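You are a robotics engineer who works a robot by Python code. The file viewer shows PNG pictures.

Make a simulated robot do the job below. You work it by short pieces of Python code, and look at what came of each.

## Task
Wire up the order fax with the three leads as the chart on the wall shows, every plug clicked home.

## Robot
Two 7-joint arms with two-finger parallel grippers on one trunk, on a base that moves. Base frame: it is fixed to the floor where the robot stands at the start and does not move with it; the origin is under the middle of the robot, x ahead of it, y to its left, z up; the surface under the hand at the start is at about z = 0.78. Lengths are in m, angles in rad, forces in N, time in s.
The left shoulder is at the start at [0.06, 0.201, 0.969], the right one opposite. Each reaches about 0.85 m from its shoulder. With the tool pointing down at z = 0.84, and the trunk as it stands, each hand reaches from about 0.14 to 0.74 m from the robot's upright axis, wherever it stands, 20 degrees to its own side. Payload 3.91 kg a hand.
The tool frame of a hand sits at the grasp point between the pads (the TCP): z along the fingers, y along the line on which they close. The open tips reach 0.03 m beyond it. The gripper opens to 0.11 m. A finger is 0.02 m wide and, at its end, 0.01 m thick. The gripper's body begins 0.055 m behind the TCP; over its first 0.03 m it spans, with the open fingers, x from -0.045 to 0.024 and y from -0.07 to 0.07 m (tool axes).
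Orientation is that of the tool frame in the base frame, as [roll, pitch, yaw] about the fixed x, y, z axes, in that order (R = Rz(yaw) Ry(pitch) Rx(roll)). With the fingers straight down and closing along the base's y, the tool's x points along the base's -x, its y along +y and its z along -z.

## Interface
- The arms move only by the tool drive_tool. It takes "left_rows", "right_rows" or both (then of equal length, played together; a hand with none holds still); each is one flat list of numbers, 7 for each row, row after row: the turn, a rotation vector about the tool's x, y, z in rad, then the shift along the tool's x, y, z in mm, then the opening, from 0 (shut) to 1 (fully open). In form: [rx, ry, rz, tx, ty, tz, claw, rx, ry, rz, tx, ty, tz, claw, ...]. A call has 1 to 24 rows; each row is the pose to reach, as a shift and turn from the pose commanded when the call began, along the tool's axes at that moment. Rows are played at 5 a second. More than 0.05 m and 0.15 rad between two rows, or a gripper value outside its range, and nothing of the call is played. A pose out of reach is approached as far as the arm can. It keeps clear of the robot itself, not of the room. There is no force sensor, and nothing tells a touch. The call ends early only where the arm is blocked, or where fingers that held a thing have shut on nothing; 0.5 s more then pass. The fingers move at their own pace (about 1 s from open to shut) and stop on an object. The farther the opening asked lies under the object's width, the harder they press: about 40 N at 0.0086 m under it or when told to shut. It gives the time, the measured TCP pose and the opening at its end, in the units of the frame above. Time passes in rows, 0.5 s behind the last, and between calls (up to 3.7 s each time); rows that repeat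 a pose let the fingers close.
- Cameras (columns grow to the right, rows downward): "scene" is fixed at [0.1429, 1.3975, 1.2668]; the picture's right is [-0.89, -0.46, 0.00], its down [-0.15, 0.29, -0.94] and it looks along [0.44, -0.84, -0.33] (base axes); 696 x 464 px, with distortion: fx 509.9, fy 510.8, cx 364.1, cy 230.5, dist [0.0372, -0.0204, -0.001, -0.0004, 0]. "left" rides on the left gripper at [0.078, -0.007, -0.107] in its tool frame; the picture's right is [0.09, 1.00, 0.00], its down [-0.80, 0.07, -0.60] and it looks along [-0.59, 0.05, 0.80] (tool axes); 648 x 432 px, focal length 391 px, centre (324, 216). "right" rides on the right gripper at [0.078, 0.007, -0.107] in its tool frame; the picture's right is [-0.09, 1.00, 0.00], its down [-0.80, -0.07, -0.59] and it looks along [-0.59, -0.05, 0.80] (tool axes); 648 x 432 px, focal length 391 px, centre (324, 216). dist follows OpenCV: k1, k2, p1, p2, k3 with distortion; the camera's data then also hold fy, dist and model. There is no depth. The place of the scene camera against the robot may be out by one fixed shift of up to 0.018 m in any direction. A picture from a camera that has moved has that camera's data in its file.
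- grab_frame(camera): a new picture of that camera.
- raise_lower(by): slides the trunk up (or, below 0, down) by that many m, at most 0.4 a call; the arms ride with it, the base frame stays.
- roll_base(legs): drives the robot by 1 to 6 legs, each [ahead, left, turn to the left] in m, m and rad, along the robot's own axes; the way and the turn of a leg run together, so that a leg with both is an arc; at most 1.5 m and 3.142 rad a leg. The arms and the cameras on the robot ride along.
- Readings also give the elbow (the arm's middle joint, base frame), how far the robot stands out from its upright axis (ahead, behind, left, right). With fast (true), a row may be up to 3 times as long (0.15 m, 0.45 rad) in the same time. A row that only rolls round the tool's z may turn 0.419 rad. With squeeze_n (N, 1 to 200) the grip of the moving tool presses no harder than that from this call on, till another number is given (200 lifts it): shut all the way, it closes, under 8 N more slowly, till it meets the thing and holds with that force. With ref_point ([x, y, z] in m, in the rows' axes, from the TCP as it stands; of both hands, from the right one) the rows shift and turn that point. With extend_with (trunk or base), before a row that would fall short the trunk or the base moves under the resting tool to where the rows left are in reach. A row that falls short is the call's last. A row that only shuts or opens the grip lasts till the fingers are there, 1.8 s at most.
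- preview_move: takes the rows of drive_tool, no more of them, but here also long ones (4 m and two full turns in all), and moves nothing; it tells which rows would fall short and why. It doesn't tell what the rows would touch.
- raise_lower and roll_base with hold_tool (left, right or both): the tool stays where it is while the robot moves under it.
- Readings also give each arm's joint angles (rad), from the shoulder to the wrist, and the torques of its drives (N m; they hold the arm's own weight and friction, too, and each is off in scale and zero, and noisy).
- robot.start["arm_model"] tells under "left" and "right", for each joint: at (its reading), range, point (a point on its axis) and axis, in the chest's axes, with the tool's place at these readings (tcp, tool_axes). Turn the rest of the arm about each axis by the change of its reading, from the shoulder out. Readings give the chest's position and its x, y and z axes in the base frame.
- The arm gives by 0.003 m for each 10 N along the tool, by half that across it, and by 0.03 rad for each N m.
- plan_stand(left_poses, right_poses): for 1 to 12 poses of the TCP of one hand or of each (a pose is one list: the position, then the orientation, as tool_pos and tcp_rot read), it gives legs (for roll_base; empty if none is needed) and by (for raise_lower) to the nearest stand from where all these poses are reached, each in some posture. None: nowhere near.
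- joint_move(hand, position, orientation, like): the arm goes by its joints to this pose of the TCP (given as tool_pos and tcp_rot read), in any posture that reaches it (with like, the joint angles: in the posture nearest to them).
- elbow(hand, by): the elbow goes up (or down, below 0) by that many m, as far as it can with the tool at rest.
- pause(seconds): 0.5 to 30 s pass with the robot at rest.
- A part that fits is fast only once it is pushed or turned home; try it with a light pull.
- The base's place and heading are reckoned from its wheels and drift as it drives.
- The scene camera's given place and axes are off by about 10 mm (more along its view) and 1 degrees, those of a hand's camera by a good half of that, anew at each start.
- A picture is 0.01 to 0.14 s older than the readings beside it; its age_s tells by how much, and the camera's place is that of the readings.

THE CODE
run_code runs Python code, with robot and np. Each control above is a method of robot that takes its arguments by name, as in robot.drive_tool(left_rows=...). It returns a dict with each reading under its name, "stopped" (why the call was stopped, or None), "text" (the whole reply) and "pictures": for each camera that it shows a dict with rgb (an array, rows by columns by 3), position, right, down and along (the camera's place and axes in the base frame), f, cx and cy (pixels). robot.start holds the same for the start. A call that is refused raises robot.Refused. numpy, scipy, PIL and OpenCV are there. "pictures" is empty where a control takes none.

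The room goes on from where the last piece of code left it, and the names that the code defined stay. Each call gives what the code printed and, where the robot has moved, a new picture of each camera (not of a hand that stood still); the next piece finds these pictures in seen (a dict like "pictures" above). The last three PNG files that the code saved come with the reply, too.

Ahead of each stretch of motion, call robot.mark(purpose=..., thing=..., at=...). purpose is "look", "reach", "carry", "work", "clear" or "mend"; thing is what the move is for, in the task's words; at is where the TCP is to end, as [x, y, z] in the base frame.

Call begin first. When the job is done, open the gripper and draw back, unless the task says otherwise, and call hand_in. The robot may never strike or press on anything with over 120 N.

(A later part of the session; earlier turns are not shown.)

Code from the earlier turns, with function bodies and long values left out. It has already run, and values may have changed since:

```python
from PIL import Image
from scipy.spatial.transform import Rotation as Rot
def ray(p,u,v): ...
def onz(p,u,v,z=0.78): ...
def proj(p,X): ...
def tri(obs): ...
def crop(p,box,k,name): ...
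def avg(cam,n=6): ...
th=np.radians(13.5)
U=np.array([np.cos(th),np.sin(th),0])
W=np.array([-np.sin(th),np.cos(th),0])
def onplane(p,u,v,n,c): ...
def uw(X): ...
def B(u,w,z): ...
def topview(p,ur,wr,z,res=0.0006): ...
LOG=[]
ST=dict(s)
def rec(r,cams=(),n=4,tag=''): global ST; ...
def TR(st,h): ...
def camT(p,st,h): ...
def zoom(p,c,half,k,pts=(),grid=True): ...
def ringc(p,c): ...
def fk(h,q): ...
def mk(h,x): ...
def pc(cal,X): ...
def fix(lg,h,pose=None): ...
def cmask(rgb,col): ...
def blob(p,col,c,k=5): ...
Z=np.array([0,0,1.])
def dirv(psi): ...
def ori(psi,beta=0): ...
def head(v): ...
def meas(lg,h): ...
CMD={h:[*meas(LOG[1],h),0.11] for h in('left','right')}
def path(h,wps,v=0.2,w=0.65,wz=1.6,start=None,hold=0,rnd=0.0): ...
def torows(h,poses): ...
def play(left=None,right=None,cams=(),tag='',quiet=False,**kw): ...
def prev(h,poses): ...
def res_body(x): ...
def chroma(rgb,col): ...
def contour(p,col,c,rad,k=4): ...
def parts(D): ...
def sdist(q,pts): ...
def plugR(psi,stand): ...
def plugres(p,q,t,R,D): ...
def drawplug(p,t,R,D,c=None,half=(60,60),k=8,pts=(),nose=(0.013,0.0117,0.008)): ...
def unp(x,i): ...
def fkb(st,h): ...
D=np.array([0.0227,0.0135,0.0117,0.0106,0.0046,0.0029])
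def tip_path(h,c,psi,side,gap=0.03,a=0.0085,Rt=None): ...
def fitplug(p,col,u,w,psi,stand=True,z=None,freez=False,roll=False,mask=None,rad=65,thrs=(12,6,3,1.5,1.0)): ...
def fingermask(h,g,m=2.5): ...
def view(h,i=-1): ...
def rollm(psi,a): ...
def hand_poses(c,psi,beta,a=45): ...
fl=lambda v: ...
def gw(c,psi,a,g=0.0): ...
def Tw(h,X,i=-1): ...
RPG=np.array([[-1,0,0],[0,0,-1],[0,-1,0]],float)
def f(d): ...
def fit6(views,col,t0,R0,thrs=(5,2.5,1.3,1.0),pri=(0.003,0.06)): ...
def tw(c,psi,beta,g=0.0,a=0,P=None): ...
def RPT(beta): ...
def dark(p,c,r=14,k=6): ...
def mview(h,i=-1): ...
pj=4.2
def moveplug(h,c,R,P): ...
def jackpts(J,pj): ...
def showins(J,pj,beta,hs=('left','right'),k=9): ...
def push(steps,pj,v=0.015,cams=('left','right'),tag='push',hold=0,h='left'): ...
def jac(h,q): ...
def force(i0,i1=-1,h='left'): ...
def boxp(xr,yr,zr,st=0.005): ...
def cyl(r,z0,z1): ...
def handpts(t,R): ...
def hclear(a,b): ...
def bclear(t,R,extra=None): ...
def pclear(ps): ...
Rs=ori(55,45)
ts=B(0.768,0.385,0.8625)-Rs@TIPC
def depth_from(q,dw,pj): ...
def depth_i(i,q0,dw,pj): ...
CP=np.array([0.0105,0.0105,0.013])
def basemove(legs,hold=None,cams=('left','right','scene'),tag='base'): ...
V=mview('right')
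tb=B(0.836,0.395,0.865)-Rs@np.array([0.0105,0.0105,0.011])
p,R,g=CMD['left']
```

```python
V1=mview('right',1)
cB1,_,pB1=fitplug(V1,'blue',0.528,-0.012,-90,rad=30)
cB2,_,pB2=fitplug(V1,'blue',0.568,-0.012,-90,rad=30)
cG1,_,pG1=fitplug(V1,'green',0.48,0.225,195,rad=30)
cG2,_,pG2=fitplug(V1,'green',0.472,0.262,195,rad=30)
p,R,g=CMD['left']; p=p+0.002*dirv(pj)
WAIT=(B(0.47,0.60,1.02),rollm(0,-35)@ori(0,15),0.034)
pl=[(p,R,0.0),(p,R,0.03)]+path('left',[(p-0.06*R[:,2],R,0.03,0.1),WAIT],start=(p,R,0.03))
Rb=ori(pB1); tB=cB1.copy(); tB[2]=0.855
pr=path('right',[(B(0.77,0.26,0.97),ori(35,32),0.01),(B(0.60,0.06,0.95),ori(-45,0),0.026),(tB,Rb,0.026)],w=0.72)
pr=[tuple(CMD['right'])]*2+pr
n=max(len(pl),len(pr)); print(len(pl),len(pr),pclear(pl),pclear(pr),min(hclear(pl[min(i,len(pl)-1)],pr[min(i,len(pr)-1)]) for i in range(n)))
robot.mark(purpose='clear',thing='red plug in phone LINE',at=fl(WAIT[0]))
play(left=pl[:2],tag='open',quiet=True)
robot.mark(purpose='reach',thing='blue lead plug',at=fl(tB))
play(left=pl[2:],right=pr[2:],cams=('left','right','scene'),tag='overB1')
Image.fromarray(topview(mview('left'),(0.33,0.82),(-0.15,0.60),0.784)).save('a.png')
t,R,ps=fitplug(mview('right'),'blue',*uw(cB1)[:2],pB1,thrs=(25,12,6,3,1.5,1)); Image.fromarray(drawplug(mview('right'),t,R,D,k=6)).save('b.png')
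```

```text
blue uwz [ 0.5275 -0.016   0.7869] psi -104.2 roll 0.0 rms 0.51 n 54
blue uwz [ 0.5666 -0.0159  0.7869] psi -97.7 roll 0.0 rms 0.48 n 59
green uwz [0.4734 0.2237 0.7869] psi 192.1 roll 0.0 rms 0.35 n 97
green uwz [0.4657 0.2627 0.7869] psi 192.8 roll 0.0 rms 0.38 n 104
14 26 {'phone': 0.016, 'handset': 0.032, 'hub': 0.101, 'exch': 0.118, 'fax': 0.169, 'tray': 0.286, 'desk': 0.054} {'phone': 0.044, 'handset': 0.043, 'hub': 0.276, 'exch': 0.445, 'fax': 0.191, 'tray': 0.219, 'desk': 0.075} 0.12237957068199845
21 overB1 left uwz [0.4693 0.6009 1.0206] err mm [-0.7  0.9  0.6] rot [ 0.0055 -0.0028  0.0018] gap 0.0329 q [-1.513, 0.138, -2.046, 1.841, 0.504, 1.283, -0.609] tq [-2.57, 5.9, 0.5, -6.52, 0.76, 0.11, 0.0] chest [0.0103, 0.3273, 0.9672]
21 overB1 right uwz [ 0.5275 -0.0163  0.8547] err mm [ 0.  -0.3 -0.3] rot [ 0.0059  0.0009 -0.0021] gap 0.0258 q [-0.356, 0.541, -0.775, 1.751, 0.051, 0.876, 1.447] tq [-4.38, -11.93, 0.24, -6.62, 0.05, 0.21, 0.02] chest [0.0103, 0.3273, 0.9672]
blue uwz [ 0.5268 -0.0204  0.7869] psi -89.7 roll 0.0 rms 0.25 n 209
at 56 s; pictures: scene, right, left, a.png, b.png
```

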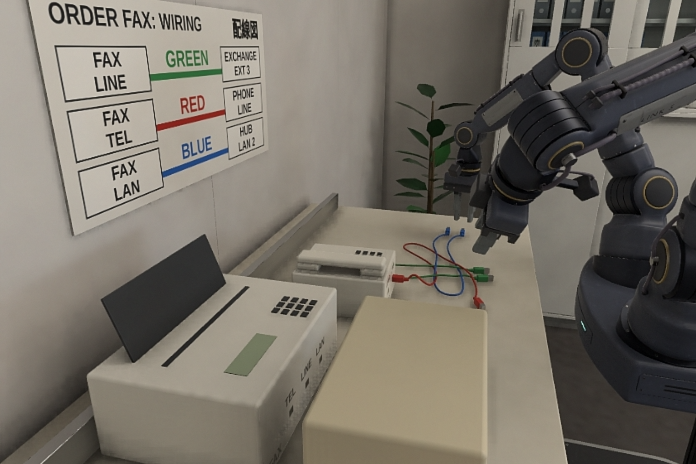

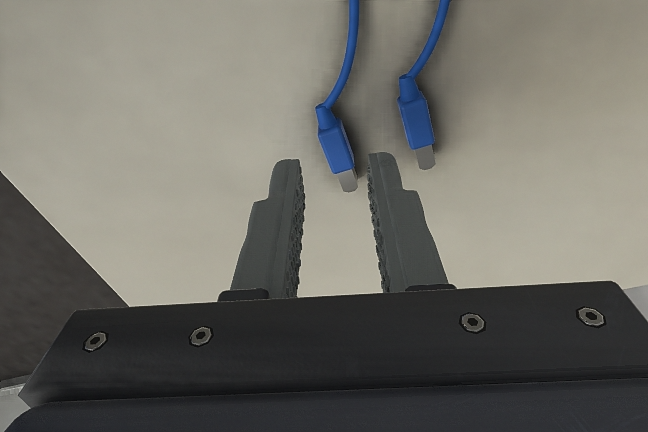

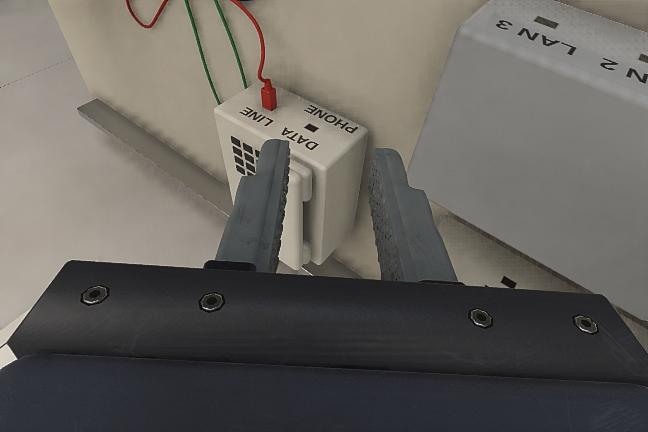

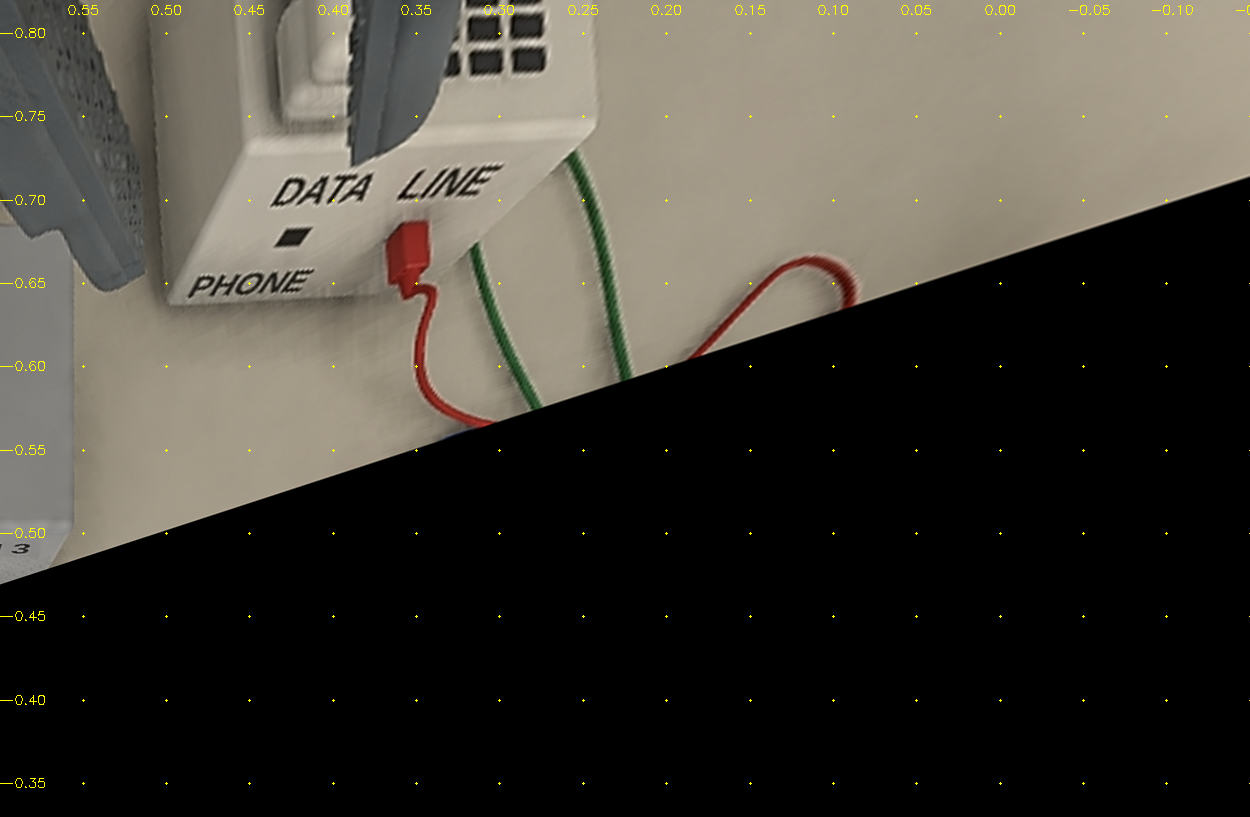

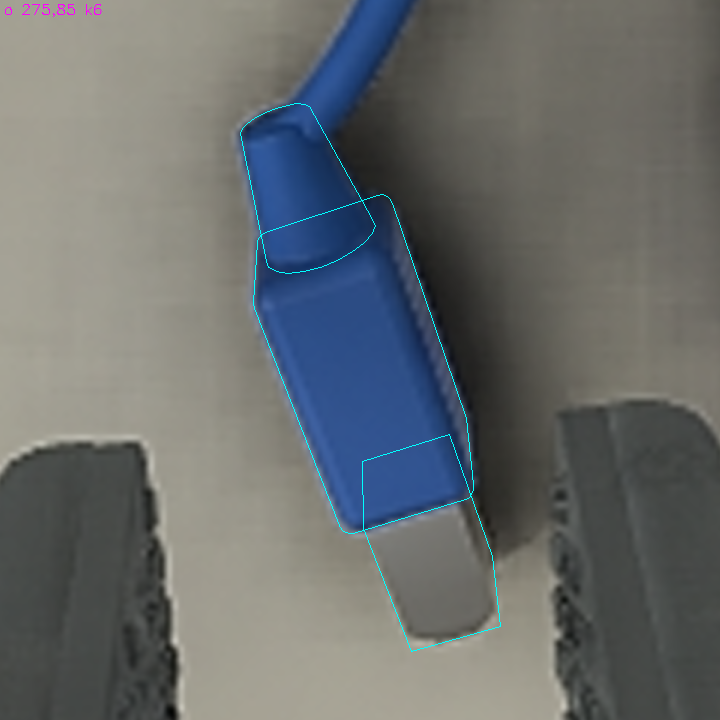

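```python
def off(h): return CMD[h][0]-meas(LOG[-1],h)[0]
PB=np.array([0.0,0,0.0304+0.003-D[1]/2])
cB1,pB1=t,ps
Rb=ori(pB1); tg=cB1-Rb@PB+0.5*off('right')
play(right=path('right',[(tg+0.018*Z,Rb,0.026,0.1),(tg,Rb,0.026,0.06)])+[(tg,Rb,0.0)],tag='gripB1',squeeze_n=30)
assert 0.008<ST['right_finger_gap']<0.013
R2_=ori(-118); td=B(0.393,0.02,tg[2]+0.0005)
robot.mark(purpose='carry',thing='blue lead end (unweave)',at=fl(td))
play(right=path('right',[(tg+0.02*Z+0.005*W-0.005*U,Rb,0.0,0.08),(td+0.02*Z+0.005*U,R2_,0.0,0.14),(td,R2_,0.0,0.06)])+[(td,R2_,0.028)],cams=('right','scene'),tag='setB1')
Image.fromarray(zoom(LOG[-1]['pics']['scene'],(450,265),(80,55),8)).save('a.png')
```

```text
22 gripB1 right uwz [ 0.5256 -0.0201  0.8129] err mm [-1.2  0.2 -0.7] rot [0.0026 0.004  0.0058] gap 0.0109 q [-0.236, 0.595, -0.672, 1.785, 0.044, 0.756, 1.196] tq [-4.52, -13.64, 0.23, -5.72, 0.06, 0.0, -0.05] chest [0.0104, 0.3272, 0.9672]
23 setB1 right uwz [0.3928 0.0203 0.8136] err mm [-0.2  0.3 -0.5] rot [-0.0009  0.0029  0.0053] gap 0.0279 q [-0.599, 0.365, -0.986, 2.285, -0.047, 0.527, 1.749] tq [-3.22, -5.78, 0.29, -4.55, 0.03, 0.17, -0.01] chest [0.01, 0.3272, 0.9672]
at 62 s; pictures: scene, right, a.png
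```

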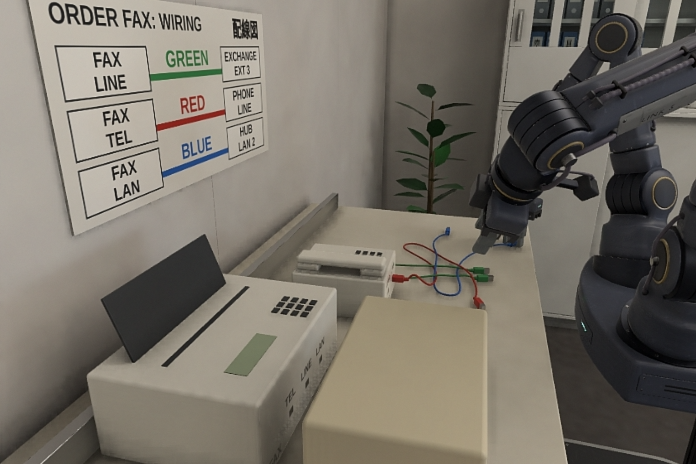

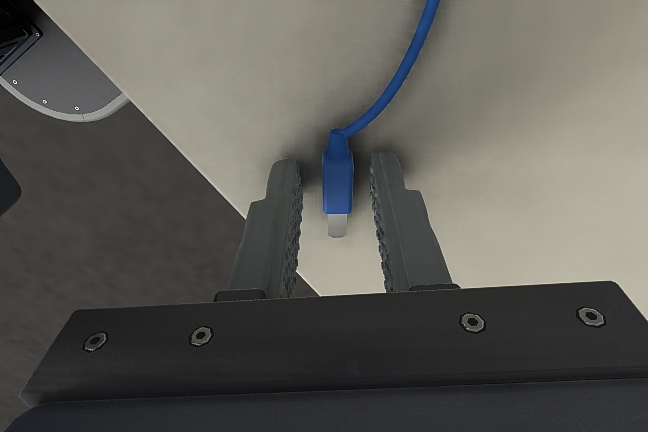

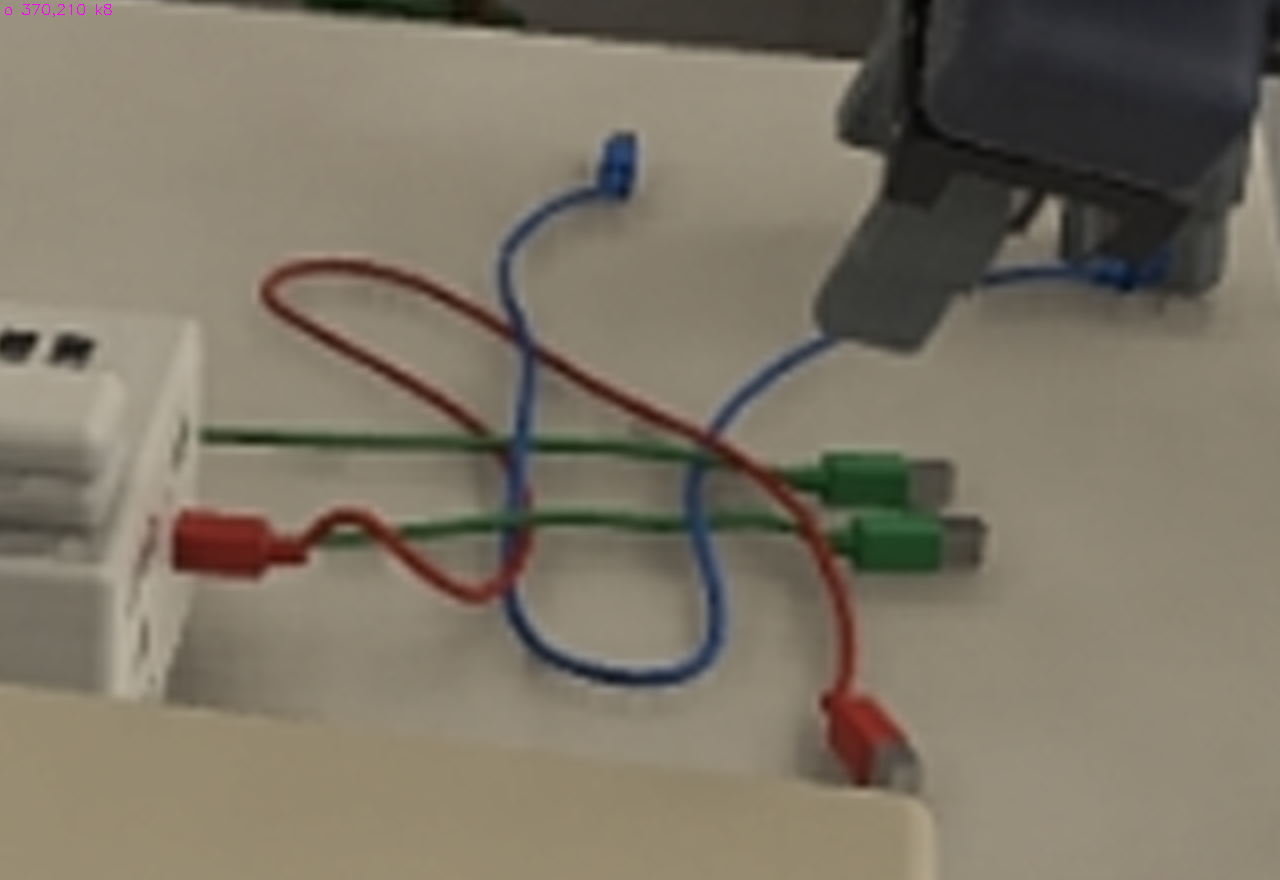

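```python
cB1n=fitplug(mview('right'),'blue',0.393,0.02,-118,mask=fingermask('right',0.028))
Rr=ori(-64); t1=B(0.4665,0.381,0.85); p,R,g=CMD['right']
pr=path('right',[(p+0.035*Z,R,0.028,0.12),(B(0.45,0.33,0.875),Rr,0.028,0.22),(t1,Rr,0.028,0.12)])
print(pclear(pr),min(hclear(q,CMD['left']) for q in pr))
robot.mark(purpose='reach',thing='red lead free plug',at=fl(t1))
play(right=pr,cams=('right',),tag='overR1')
t,R,ps=fitplug(mview('right'),'red',0.4665,0.381,116,thrs=(25,12,6,3,1.5,1)); Image.fromarray(drawplug(mview('right'),t,R,D,k=6)).save('b.png')
```

```text
blue uwz [0.3934 0.02   0.7869] psi -123.2 roll 0.0 rms 0.25 n 260
{'phone': 0.117, 'handset': 0.122, 'hub': 0.124, 'exch': 0.322, 'fax': 0.243, 'tray': 0.373, 'desk': 0.039} 0.09966222147395232
24 overR1 right uwz [0.4653 0.381  0.8483] err mm [-1.2  0.  -1.7] rot [-0.0005 -0.     -0.0004] gap 0.0279 q [-1.047, 0.841, -0.447, 1.71, 0.08, 0.873, 1.74] tq [-3.75, -16.45, 0.1, -5.95, 0.01, 0.01, -0.01] chest [0.0113, 0.33, 0.9695]
red uwz [0.4652 0.3844 0.7869] psi 115.8 roll 0.0 rms 0.26 n 186
at 66 s; pictures: scene, right, b.png
```

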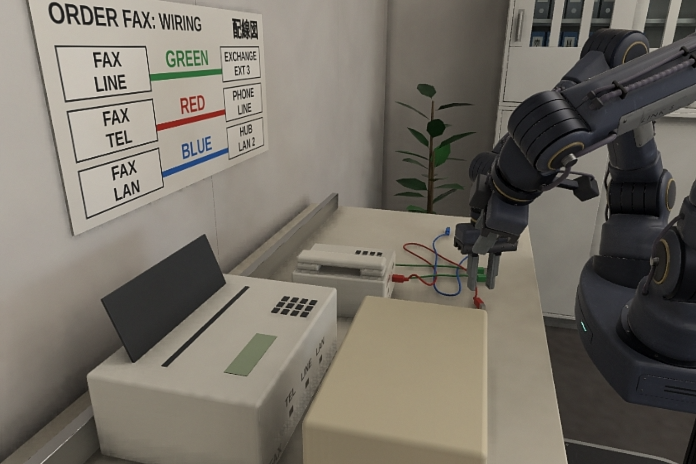

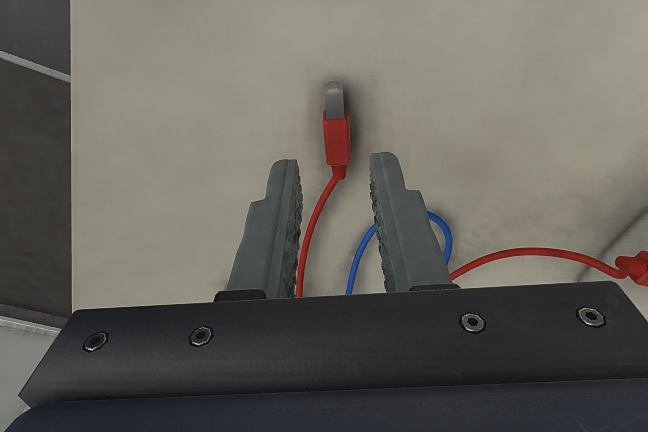

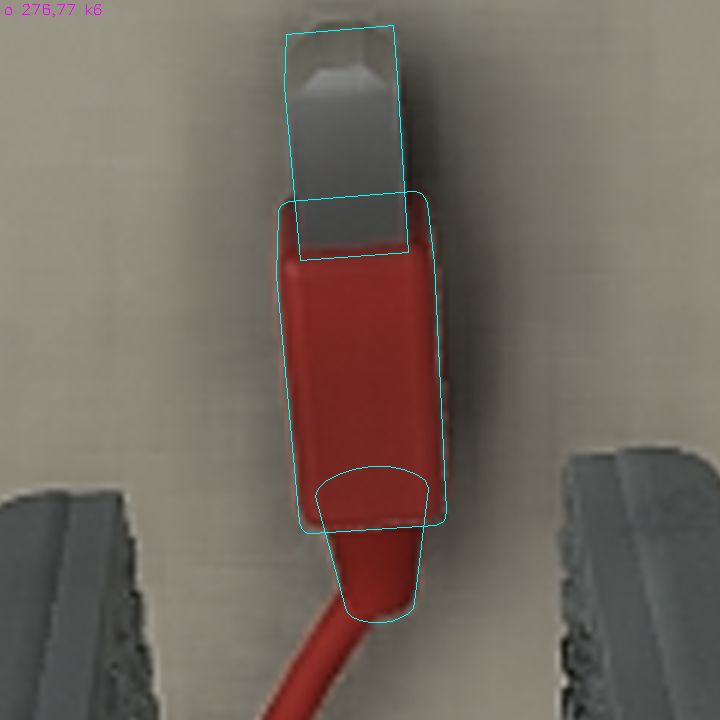

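```python
Rb=ori(ps-180); tg=t-Rb@PB+0.5*off('right')
play(right=path('right',[(tg+0.018*Z,Rb,0.028,0.1),(tg,Rb,0.028,0.06)])+[(tg,Rb,0.0)],tag='gripR1')
assert 0.008<ST['right_finger_gap']<0.013
z0=tg[2]; td=B(0.487,-0.085,z0+0.0005); Re=ori(68)
robot.mark(purpose='carry',thing='red lead end (unweave)',at=fl(td))
pr=path('right',[(tg+0.025*Z-0.008*W,Rb,0,0.1),(B(0.43,0.30,z0+0.09),ori(-32),0),(B(0.41,0.15,z0+0.13),ori(8),0),(B(0.44,0.0,z0+0.09),ori(46),0),(td+0.02*Z,Re,0),(td,Re,0,0.06)],w=0.72)
print(len(pr))
play(right=pr,cams=('right','scene','left'),tag='setR1')
Image.fromarray(zoom(LOG[-1]['pics']['scene'],(450,260),(80,55),8)).save('a.png')
```

```text
25 gripR1 right uwz [0.4659 0.385  0.8152] err mm [0.1 0.5 1. ] rot [0.0026 0.003  0.0053] gap 0.0111 q [-1.023, 0.915, -0.426, 1.724, 0.103, 0.791, 1.738] tq [-4.28, -15.83, 0.34, -6.58, -0.01, 0.16, 0.02] chest [0.0112, 0.3301, 0.9695]
22
26 setR1 right uwz [ 0.4853 -0.0843  0.8151] err mm [-1.7  0.7  0.4] rot [-0.003  -0.0011  0.005 ] gap 0.011 q [0.031, 0.468, -0.527, 1.822, -0.117, 0.745, -1.609] tq [-4.71, -14.07, 0.4, -5.54, -0.07, 0.0, 0.04] chest [0.0102, 0.3287, 0.9684]
at 73 s; pictures: scene, right, a.png
```

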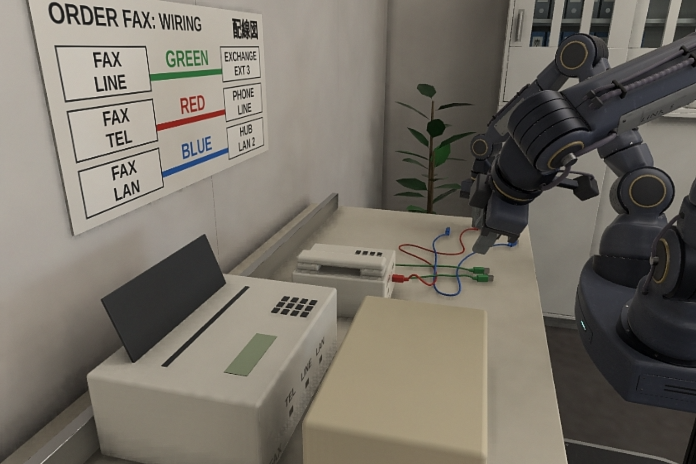

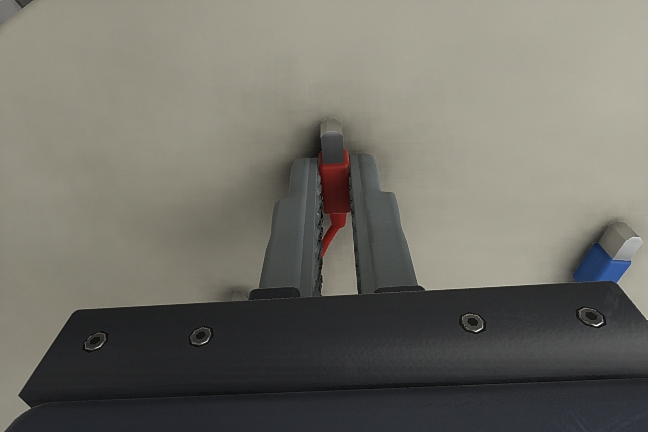

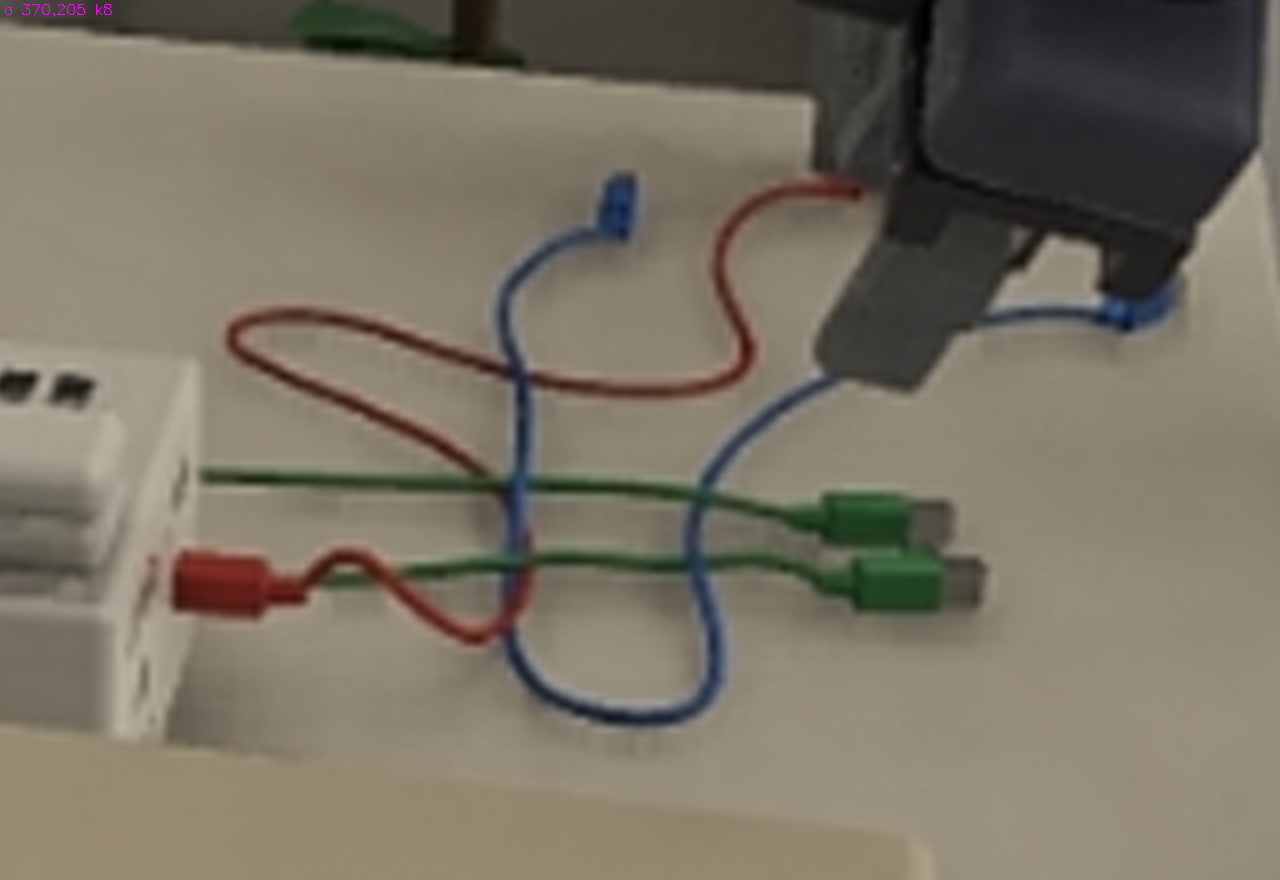

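```python
p,R,g=CMD['right']; Rr=ori(12); t1=B(0.475,0.20,0.93)
robot.mark(purpose='reach',thing='green lead plug',at=fl(B(0.473,0.224,0.814)))
pr=[(p,R,0.028)]+path('right',[(p+0.04*Z,R,0.028,0.12),(t1,Rr,0.028,0.22)],start=(p,R,0.028))
play(right=pr,cams=('right','scene'),tag='overG1')
V=mview('right'); t,R,ps=fitplug(V,'green',0.4734,0.2237,192,thrs=(12,6,3,1.5,1),rad=45)
Image.fromarray(topview(V,(0.40,0.80),(-0.05,0.45),0.784,0.0004)).save('a.png')
```

```text
27 overG1 right uwz [0.4768 0.2011 0.9286] err mm [ 1.8  1.1 -1.4] rot [-0.0009  0.0036  0.002 ] gap 0.028 q [-0.885, 0.407, -0.593, 1.888, -0.124, 1.03, 0.161] tq [-3.32, -8.13, 0.7, -6.85, 0.04, 0.04, -0.04] chest [0.0103, 0.3286, 0.9685]
green uwz [0.4743 0.2218 0.7869] psi 191.7 roll 0.0 rms 0.26 n 140
at 78 s; pictures: scene, right, a.png
```

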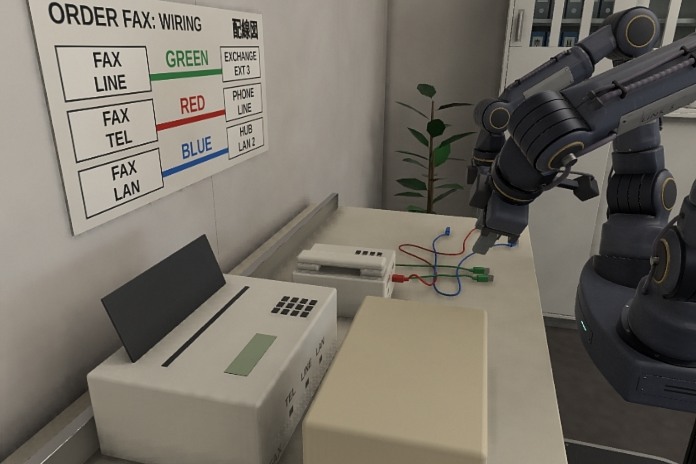

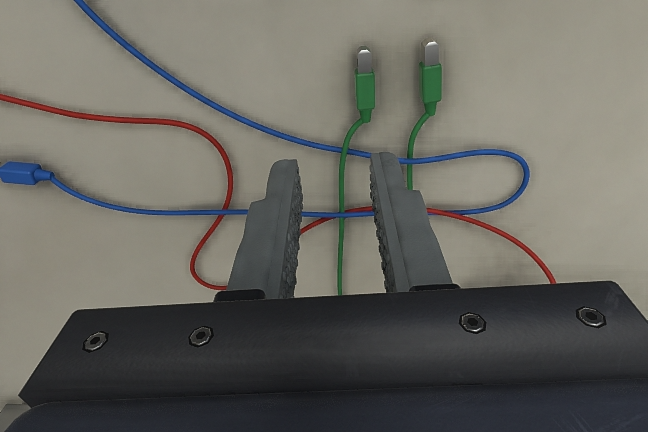

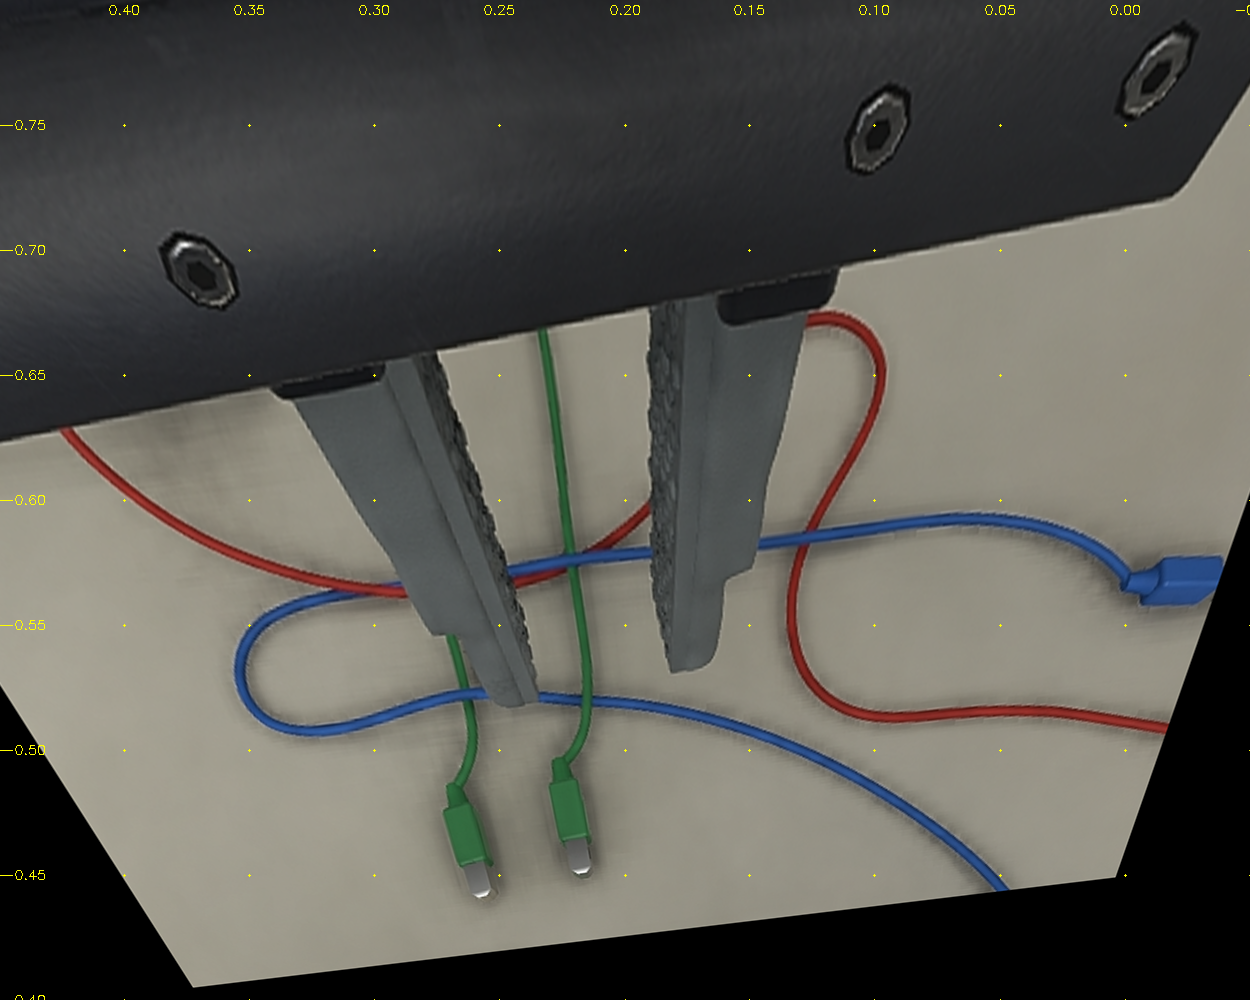

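```python
Rb=ori(ps-180); tg=t-Rb@PB+0.5*off('right')
play(right=path('right',[(tg+0.022*Z,Rb,0.028,0.15),(tg,Rb,0.028,0.06)])+[(tg,Rb,0.0)],tag='gripG1')
assert 0.008<ST['right_finger_gap']<0.013
z0=tg[2]; td=B(0.548,0.085,z0+0.0005); Re=ori(83)
robot.mark(purpose='carry',thing='green lead end (unweave)',at=fl(td))
pr=path('right',[(B(0.48,0.21,z0+0.022),ori(20),0,0.08),(B(0.50,0.15,z0+0.025),ori(52),0),(td+0.02*Z,Re,0),(td,Re,0,0.06)],w=0.72)
play(right=pr,cams=('right','scene'),tag='setG1')
Image.fromarray(zoom(LOG[-1]['pics']['scene'],(450,260),(80,55),8)).save('a.png')
```

```text
28 gripG1 right uwz [0.4731 0.2212 0.8141] err mm [-0.2 -0.1  0. ] rot [0.0016 0.003  0.0048] gap 0.0109 q [-0.78, 0.67, -0.529, 2.004, -0.017, 0.658, 0.131] tq [-4.58, -12.75, 0.49, -4.25, 0.0, 0.17, 0.02] chest [0.0108, 0.3283, 0.9677]
29 setG1 right uwz [0.5461 0.0844 0.8147] err mm [-1.9 -0.6  0.1] rot [ 0.0009 -0.0004  0.0003] gap 0.0109 q [-0.19, 0.599, -0.265, 1.791, -0.29, 0.777, -1.288] tq [-4.7, -14.78, 1.72, -5.77, -0.09, 0.01, 0.03] chest [0.0111, 0.3279, 0.9678]
at 84 s; pictures: scene, right, a.png
```

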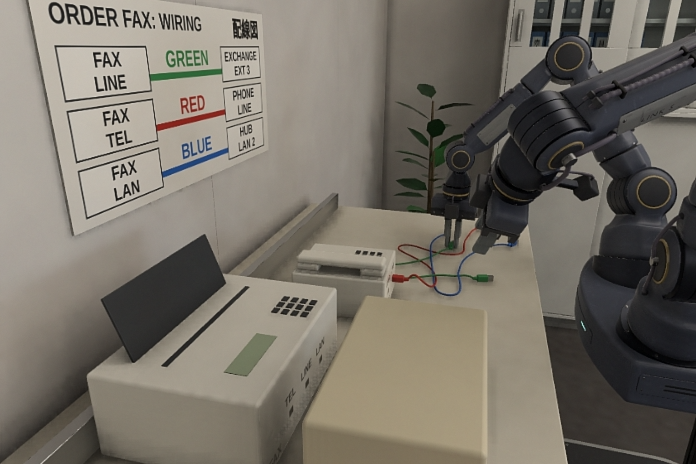

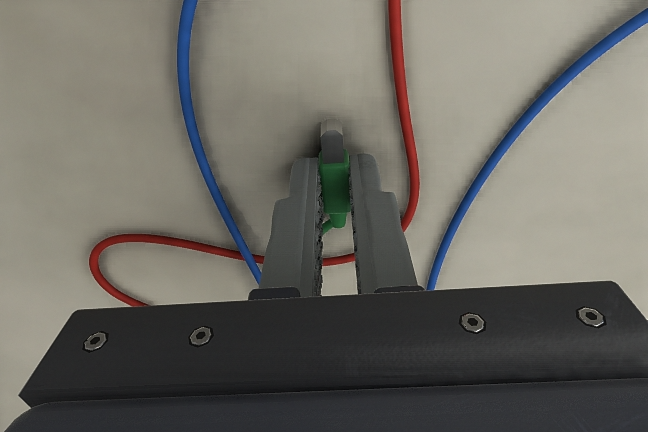

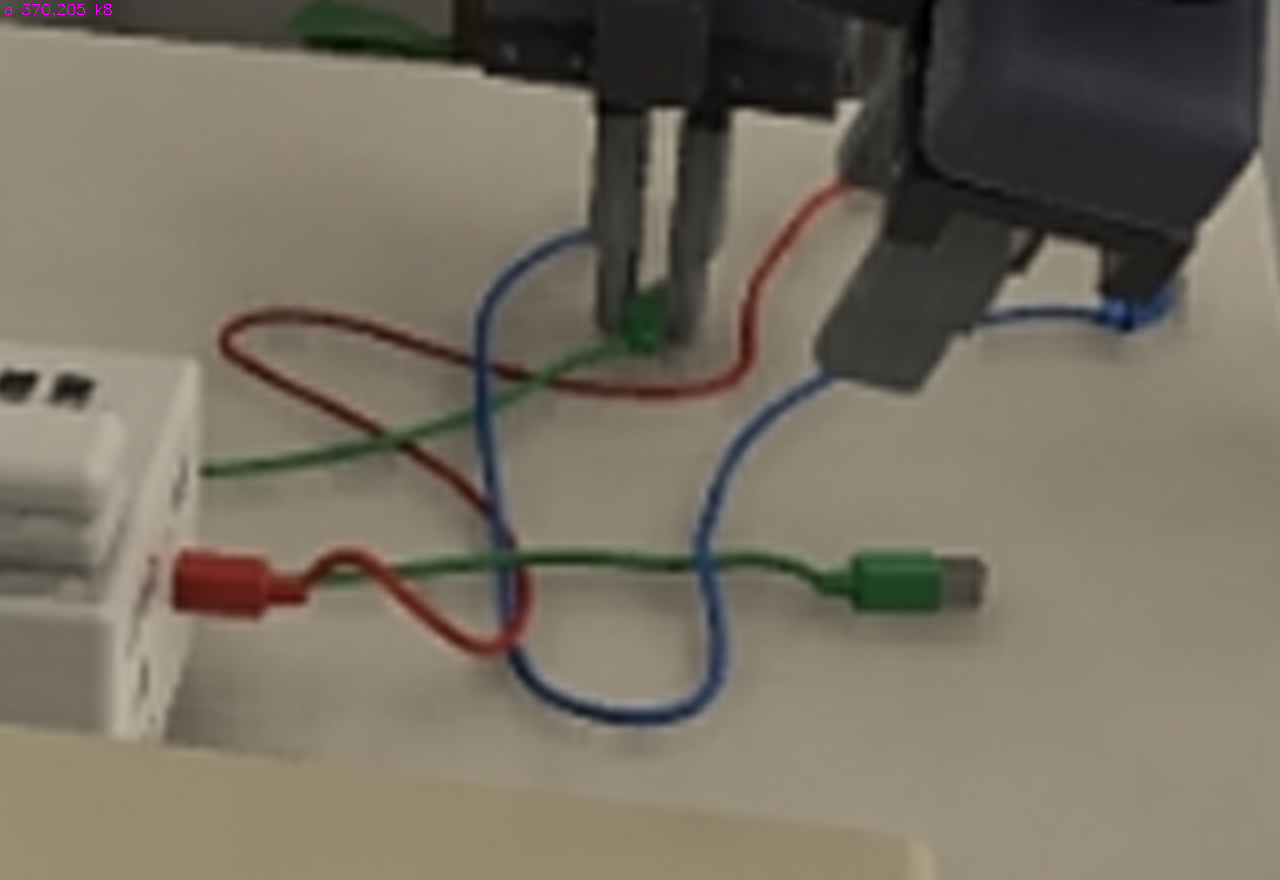

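```python
p,R,g=CMD['right']; cB,_,pB=cB1n
PG=np.array([0.0243,0,0.0304+0.0018-D[1]/2])
Rg=ori(pB); t1=cB-Rg@PG; t1=t1+0.03*Z-0.012*dirv(pB)
robot.mark(purpose='reach',thing='blue lead plug',at=fl(cB-Rg@PG))
pr=[(p,R,0.027)]+path('right',[(p+0.03*Z,R,0.027,0.1),(B(0.47,0.055,0.875),ori(-20),0.026),(t1,Rg,0.026)],start=(p,R,0.027),w=0.73)
print(len(pr),pclear(pr))
play(right=pr,cams=('right','scene'),tag='overB1')
V=mview('right'); t,R,ps=fitplug(V,'blue',*uw(cB)[:2],pB,thrs=(20,12,6,3,1.5,1))
Image.fromarray(drawplug(V,t,R,D,k=6)).save('b.png')
cH=B(0.52,0.38,0.90); (tG,RG),(tT,RT)=hand_poses(cH,0,30)
JH2=B(0.459,0.68,0.8205); l0=tuple(CMD['left'])
Rs2=ori(60,30); tb2=B(0.592,0.665,0.865)-Rs2@np.array([0.0105,0.0105,0.011])
print(bclear(tb2,Rs2),hclear((tb2,Rs2),tw(JH2-0.012*U,0,30)))
print(robot.preview_move(right_rows=torows('right',[(t-Rg@PG,Rg,0.02),gw(B(0.45,0.2,0.93),-60,15),(tG,RG,0.008),(tG,RG,0.008),(tG,RG,0.008),(tG-0.1*W,RG,0.03),(tG-0.1*W,RG,0.03),(tb2+0.05*Z,Rs2,0),(tb2,Rs2,0)]),
 left_rows=torows('left',[l0,l0,l0,(tT-0.05*RT[:,2],RT,0.03),(tT,RT,0.03),(tT,RT,0.013),tw(JH2-0.06*U-0.06*W,0,30),tw(JH2-0.03*U,0,30),tw(JH2-0.012*U,0,30)]))['text'])
```

```text
30 {'phone': 0.223, 'handset': 0.319, 'hub': 0.447, 'exch': 0.668, 'fax': 0.485, 'tray': 0.562, 'desk': 0.035}
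30 overB1 right uwz [0.3855 0.0089 0.8411] err mm [-1.2 -0.8 -1.1] rot [0.0008 0.0029 0.006 ] gap 0.027 q [-0.902, 0.396, -1.368, 2.267, 0.124, 0.644, 1.621] tq [-2.67, -2.58, -0.14, -5.16, 0.08, 0.27, -0.02] chest [0.0098, 0.3286, 0.9672]
blue uwz [0.3932 0.0198 0.7869] psi -123.6 roll 0.0 rms 0.25 n 244
{'phone': 0.099, 'handset': 0.084, 'hub': 0.007, 'exch': 0.12, 'fax': 0.05, 'tray': 0.174, 'desk': 0.093} 0.07988128146040309
right hand would fall short: row 8, 9 (row 8: joint 7 at its end (1 is at the shoulder); short by 0.171 m and 2.234 rad; another posture of the arm reaches the last pose; with extend_with the robot looks for a place from which the rows are in reach)
at 91 s; pictures: scene, right, b.png
```

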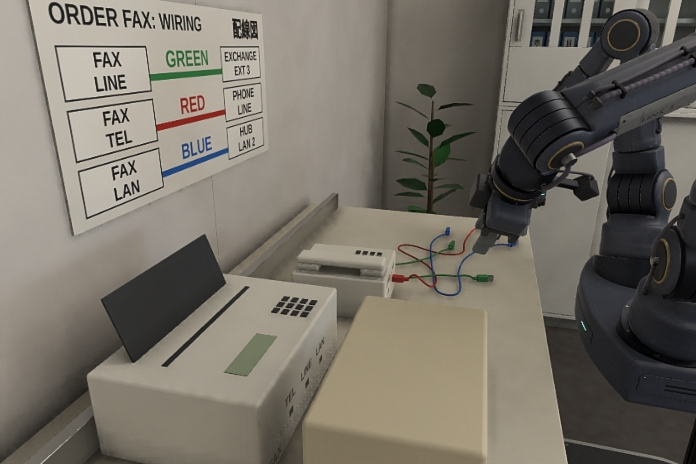

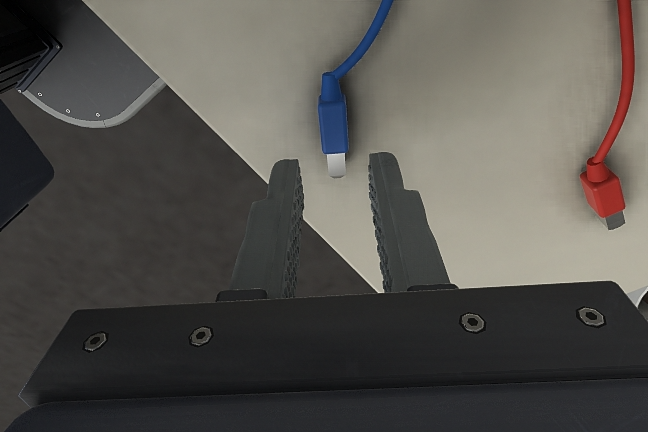

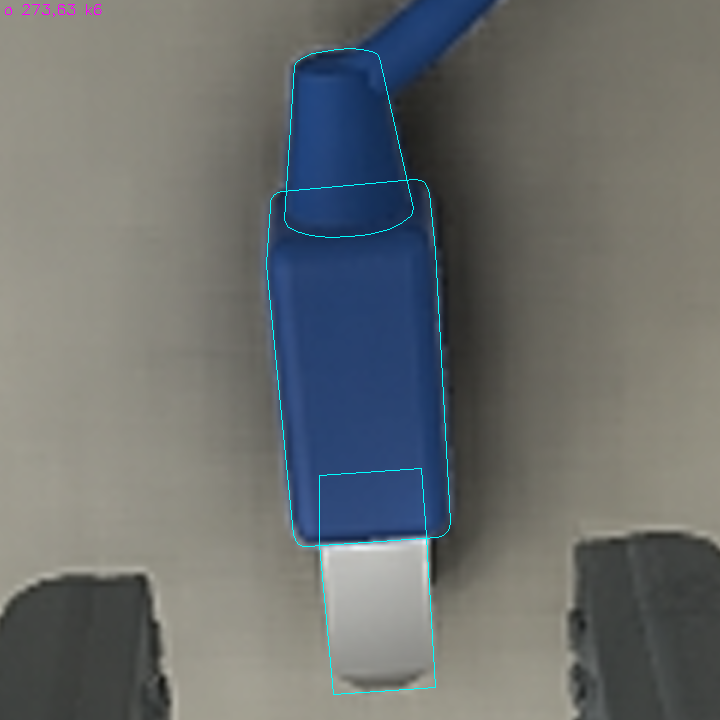

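```python
def torows(h,poses):
    p0,R0_,_=CMD[h]; rows=[]; last=np.zeros(3)
    for p,R,g in poses:
        rv=Rot.from_matrix(R0_.T@R).as_rotvec(); a=np.linalg.norm(rv)
        if a>1e-6:
            alt=rv*(a-2*np.pi)/a
            if np.linalg.norm(alt-last)<np.linalg.norm(rv-last): rv=alt
        last=rv; rows+=list(rv)+list(1000*R0_.T@(p-p0))+[float(np.clip(g/0.11,0,1))]
    return [float(x) for x in rows]
def prev2(pl,pr):
    n=max(len(pl),len(pr)); pl=pl+[pl[-1]]*(n-len(pl)); pr=pr+[pr[-1]]*(n-len(pr))
    idx=np.unique(np.round(np.linspace(0,n-1,min(n,24))).astype(int))
    print('n',n,'hands',round(min(hclear(pl[i],pr[i]) for i in idx),3),'L',pclear(pl),'R',pclear(pr))
    print(robot.preview_move(left_rows=torows('left',[pl[i] for i in idx]),right_rows=torows('right',[pr[i] for i in idx]))['text'])
cB,pB=t,ps; Rg=ori(pB); pg=cB-Rg@PG+0.5*off('right')
cH=B(0.53,0.45,1.02); (tG,RG),(tT,RT)=hand_poses(cH,0,30)
Rs2=ori(60,25); tb2=B(0.592,0.665,0.865)-Rs2@np.array([0.0105,0.0105,0.013])
prev2([l0,l0,(tT-0.1*RT[:,2],RT,0.03),(tT-0.05*RT[:,2],RT,0.03),(tT,RT,0.03),(tT,RT,0.013),tw(B(0.39,0.58,0.92),0,30),tw(JH2-0.03*U,0,30),tw(JH2-0.012*U,0,30)],
 [(pg,Rg,0.02),gw(B(0.45,0.2,0.98),-70,10),(tG,RG,0.008),(tG,RG,0.008),(tG,RG,0.008),(tG-0.06*RG[:,2],RG,0.03),(tG-0.06*RG[:,2],RG,0.03),(tb2+0.05*Z,Rs2,0),(tb2,Rs2,0)])
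```

```text
n 9 hands 0.016 L {'phone': 0.198, 'handset': 0.173, 'hub': 0.014, 'exch': 0.07, 'fax': 0.227, 'tray': 0.327, 'desk': 0.053} R {'phone': 0.104, 'handset': 0.09, 'hub': 0.01, 'exch': 0.115, 'fax': 0.049, 'tray': 0.171, 'desk': 0.033}
every row is in reach
at 91 s; pictures: scene
```

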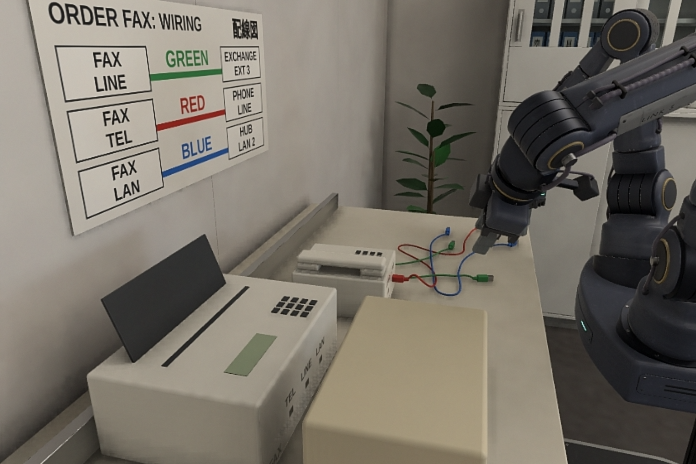

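```python
play(right=path('right',[(pg+0.014*Z,Rg,0.024,0.08),(pg,Rg,0.024,0.05)])+[(pg,Rg,0.0)],cams=('right',),tag='gripB1',squeeze_n=30)
assert 0.005<ST['right_finger_gap']<0.009
def inhandG(col):
    tm,Rm=meas(LOG[-1],'right'); t,R=fit6([(mview('right'),None)],col,tm+Rm@PG,Rm@RPG); return Rm.T@(t-tm)
print(inhandG('blue'))
pr=path('right',[gw(B(0.40,0.03,0.83),pB+3,0),gw(B(0.44,0.14,0.96),-85,5),gw(B(0.50,0.32,1.03),-40,25),gw(cH,0,45)],w=0.72)
pl=path('left',[(tT-0.10*RT[:,2],RT,0.034),(tT-0.04*RT[:,2],RT,0.034,0.07)],v=0.13); pl=[tuple(CMD['left'])]*max(0,len(pr)+2-len(pl))+pl
print(len(pr),min(hclear(a,b) for a,b in zip(pl,pr+[pr[-1]]*3)))
robot.mark(purpose='carry',thing='blue lead plug (pass to left hand)',at=fl(tG))
play(left=pl,right=pr,cams=('left','right','scene'),tag='preHO')
def measHO(col):
    tm,Rm=meas(LOG[-1],'right'); t,R=fit6([(mview('right'),None)],col,tm+Rm@PG,Rm@RPG)
    t2,R2=fit6([(mview('left'),fingermask('left',ST['left_finger_gap']))],col,t,R,thrs=(9,5,2.5,1.3,1.0),pri=(0.001,0.005))
    Image.fromarray(np.hstack([drawplug(mview('left'),t2,R2,D,half=(50,60),k=7),drawplug(mview('right'),t,R,D,half=(50,60),k=7)])).save('a.png'); return t2,R
tP,RPm=measHO('blue')
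Image.fromarray(zoom(LOG[-1]['pics']['scene'],(450,240),(100,85),6)).save('b.png')
```

```text
31 gripB1 right uwz [ 0.3797 -0.0006  0.8119] err mm [-0.7 -0.5 -0.9] rot [ 0.0052 -0.0011 -0.0026] gap 0.0069 q [-0.684, 0.438, -1.21, 2.293, 0.188, 0.532, 1.524] tq [-3.78, -5.39, -0.28, -3.8, -0.06, 0.28, -0.02] chest [0.0099, 0.3287, 0.9672]
fit6 d(plug axes) mm [ 0.13  0.39 -0.12] rot deg [ 0.2 -0.6 -3.2] rms 0.24 [298]
[0.0242 0.0001 0.0249]
19 0.05028716044544011
32 preHO left uwz [0.4942 0.4892 1.0585] err mm [-0.1  1.2  0.4] rot [ 0.0001 -0.0017  0.0029] gap 0.0329 q [-1.679, 0.452, -2.124, 2.054, 1.073, 1.166, -0.67] tq [-2.2, 1.59, -0.5, -7.09, 0.92, 0.21, 0.03] chest [0.0101, 0.329, 0.9671]
32 preHO right uwz [0.5536 0.4308 1.0371] err mm [-0.7 -1.3 -0.7] rot [-0.0009 -0.0026  0.0075] gap 0.0069 q [-0.85, 0.653, -0.492, 1.419, 0.801, 1.068, 0.086] tq [-4.56, -15.82, 0.8, -8.24, 0.61, 0.01, 0.02] chest [0.0101, 0.329, 0.9671]
fit6 d(plug axes) mm [ 0.77 -1.15 -0.19] rot deg [-0.1 -0.4  1.6] rms 0.21 [301]
fit6 d(plug axes) mm [4.4  1.24 0.6 ] rot deg [ 0.3  0.7 -0.9] rms 0.52 [177]
at 98 s; pictures: scene, right, left, a.png, b.png
```

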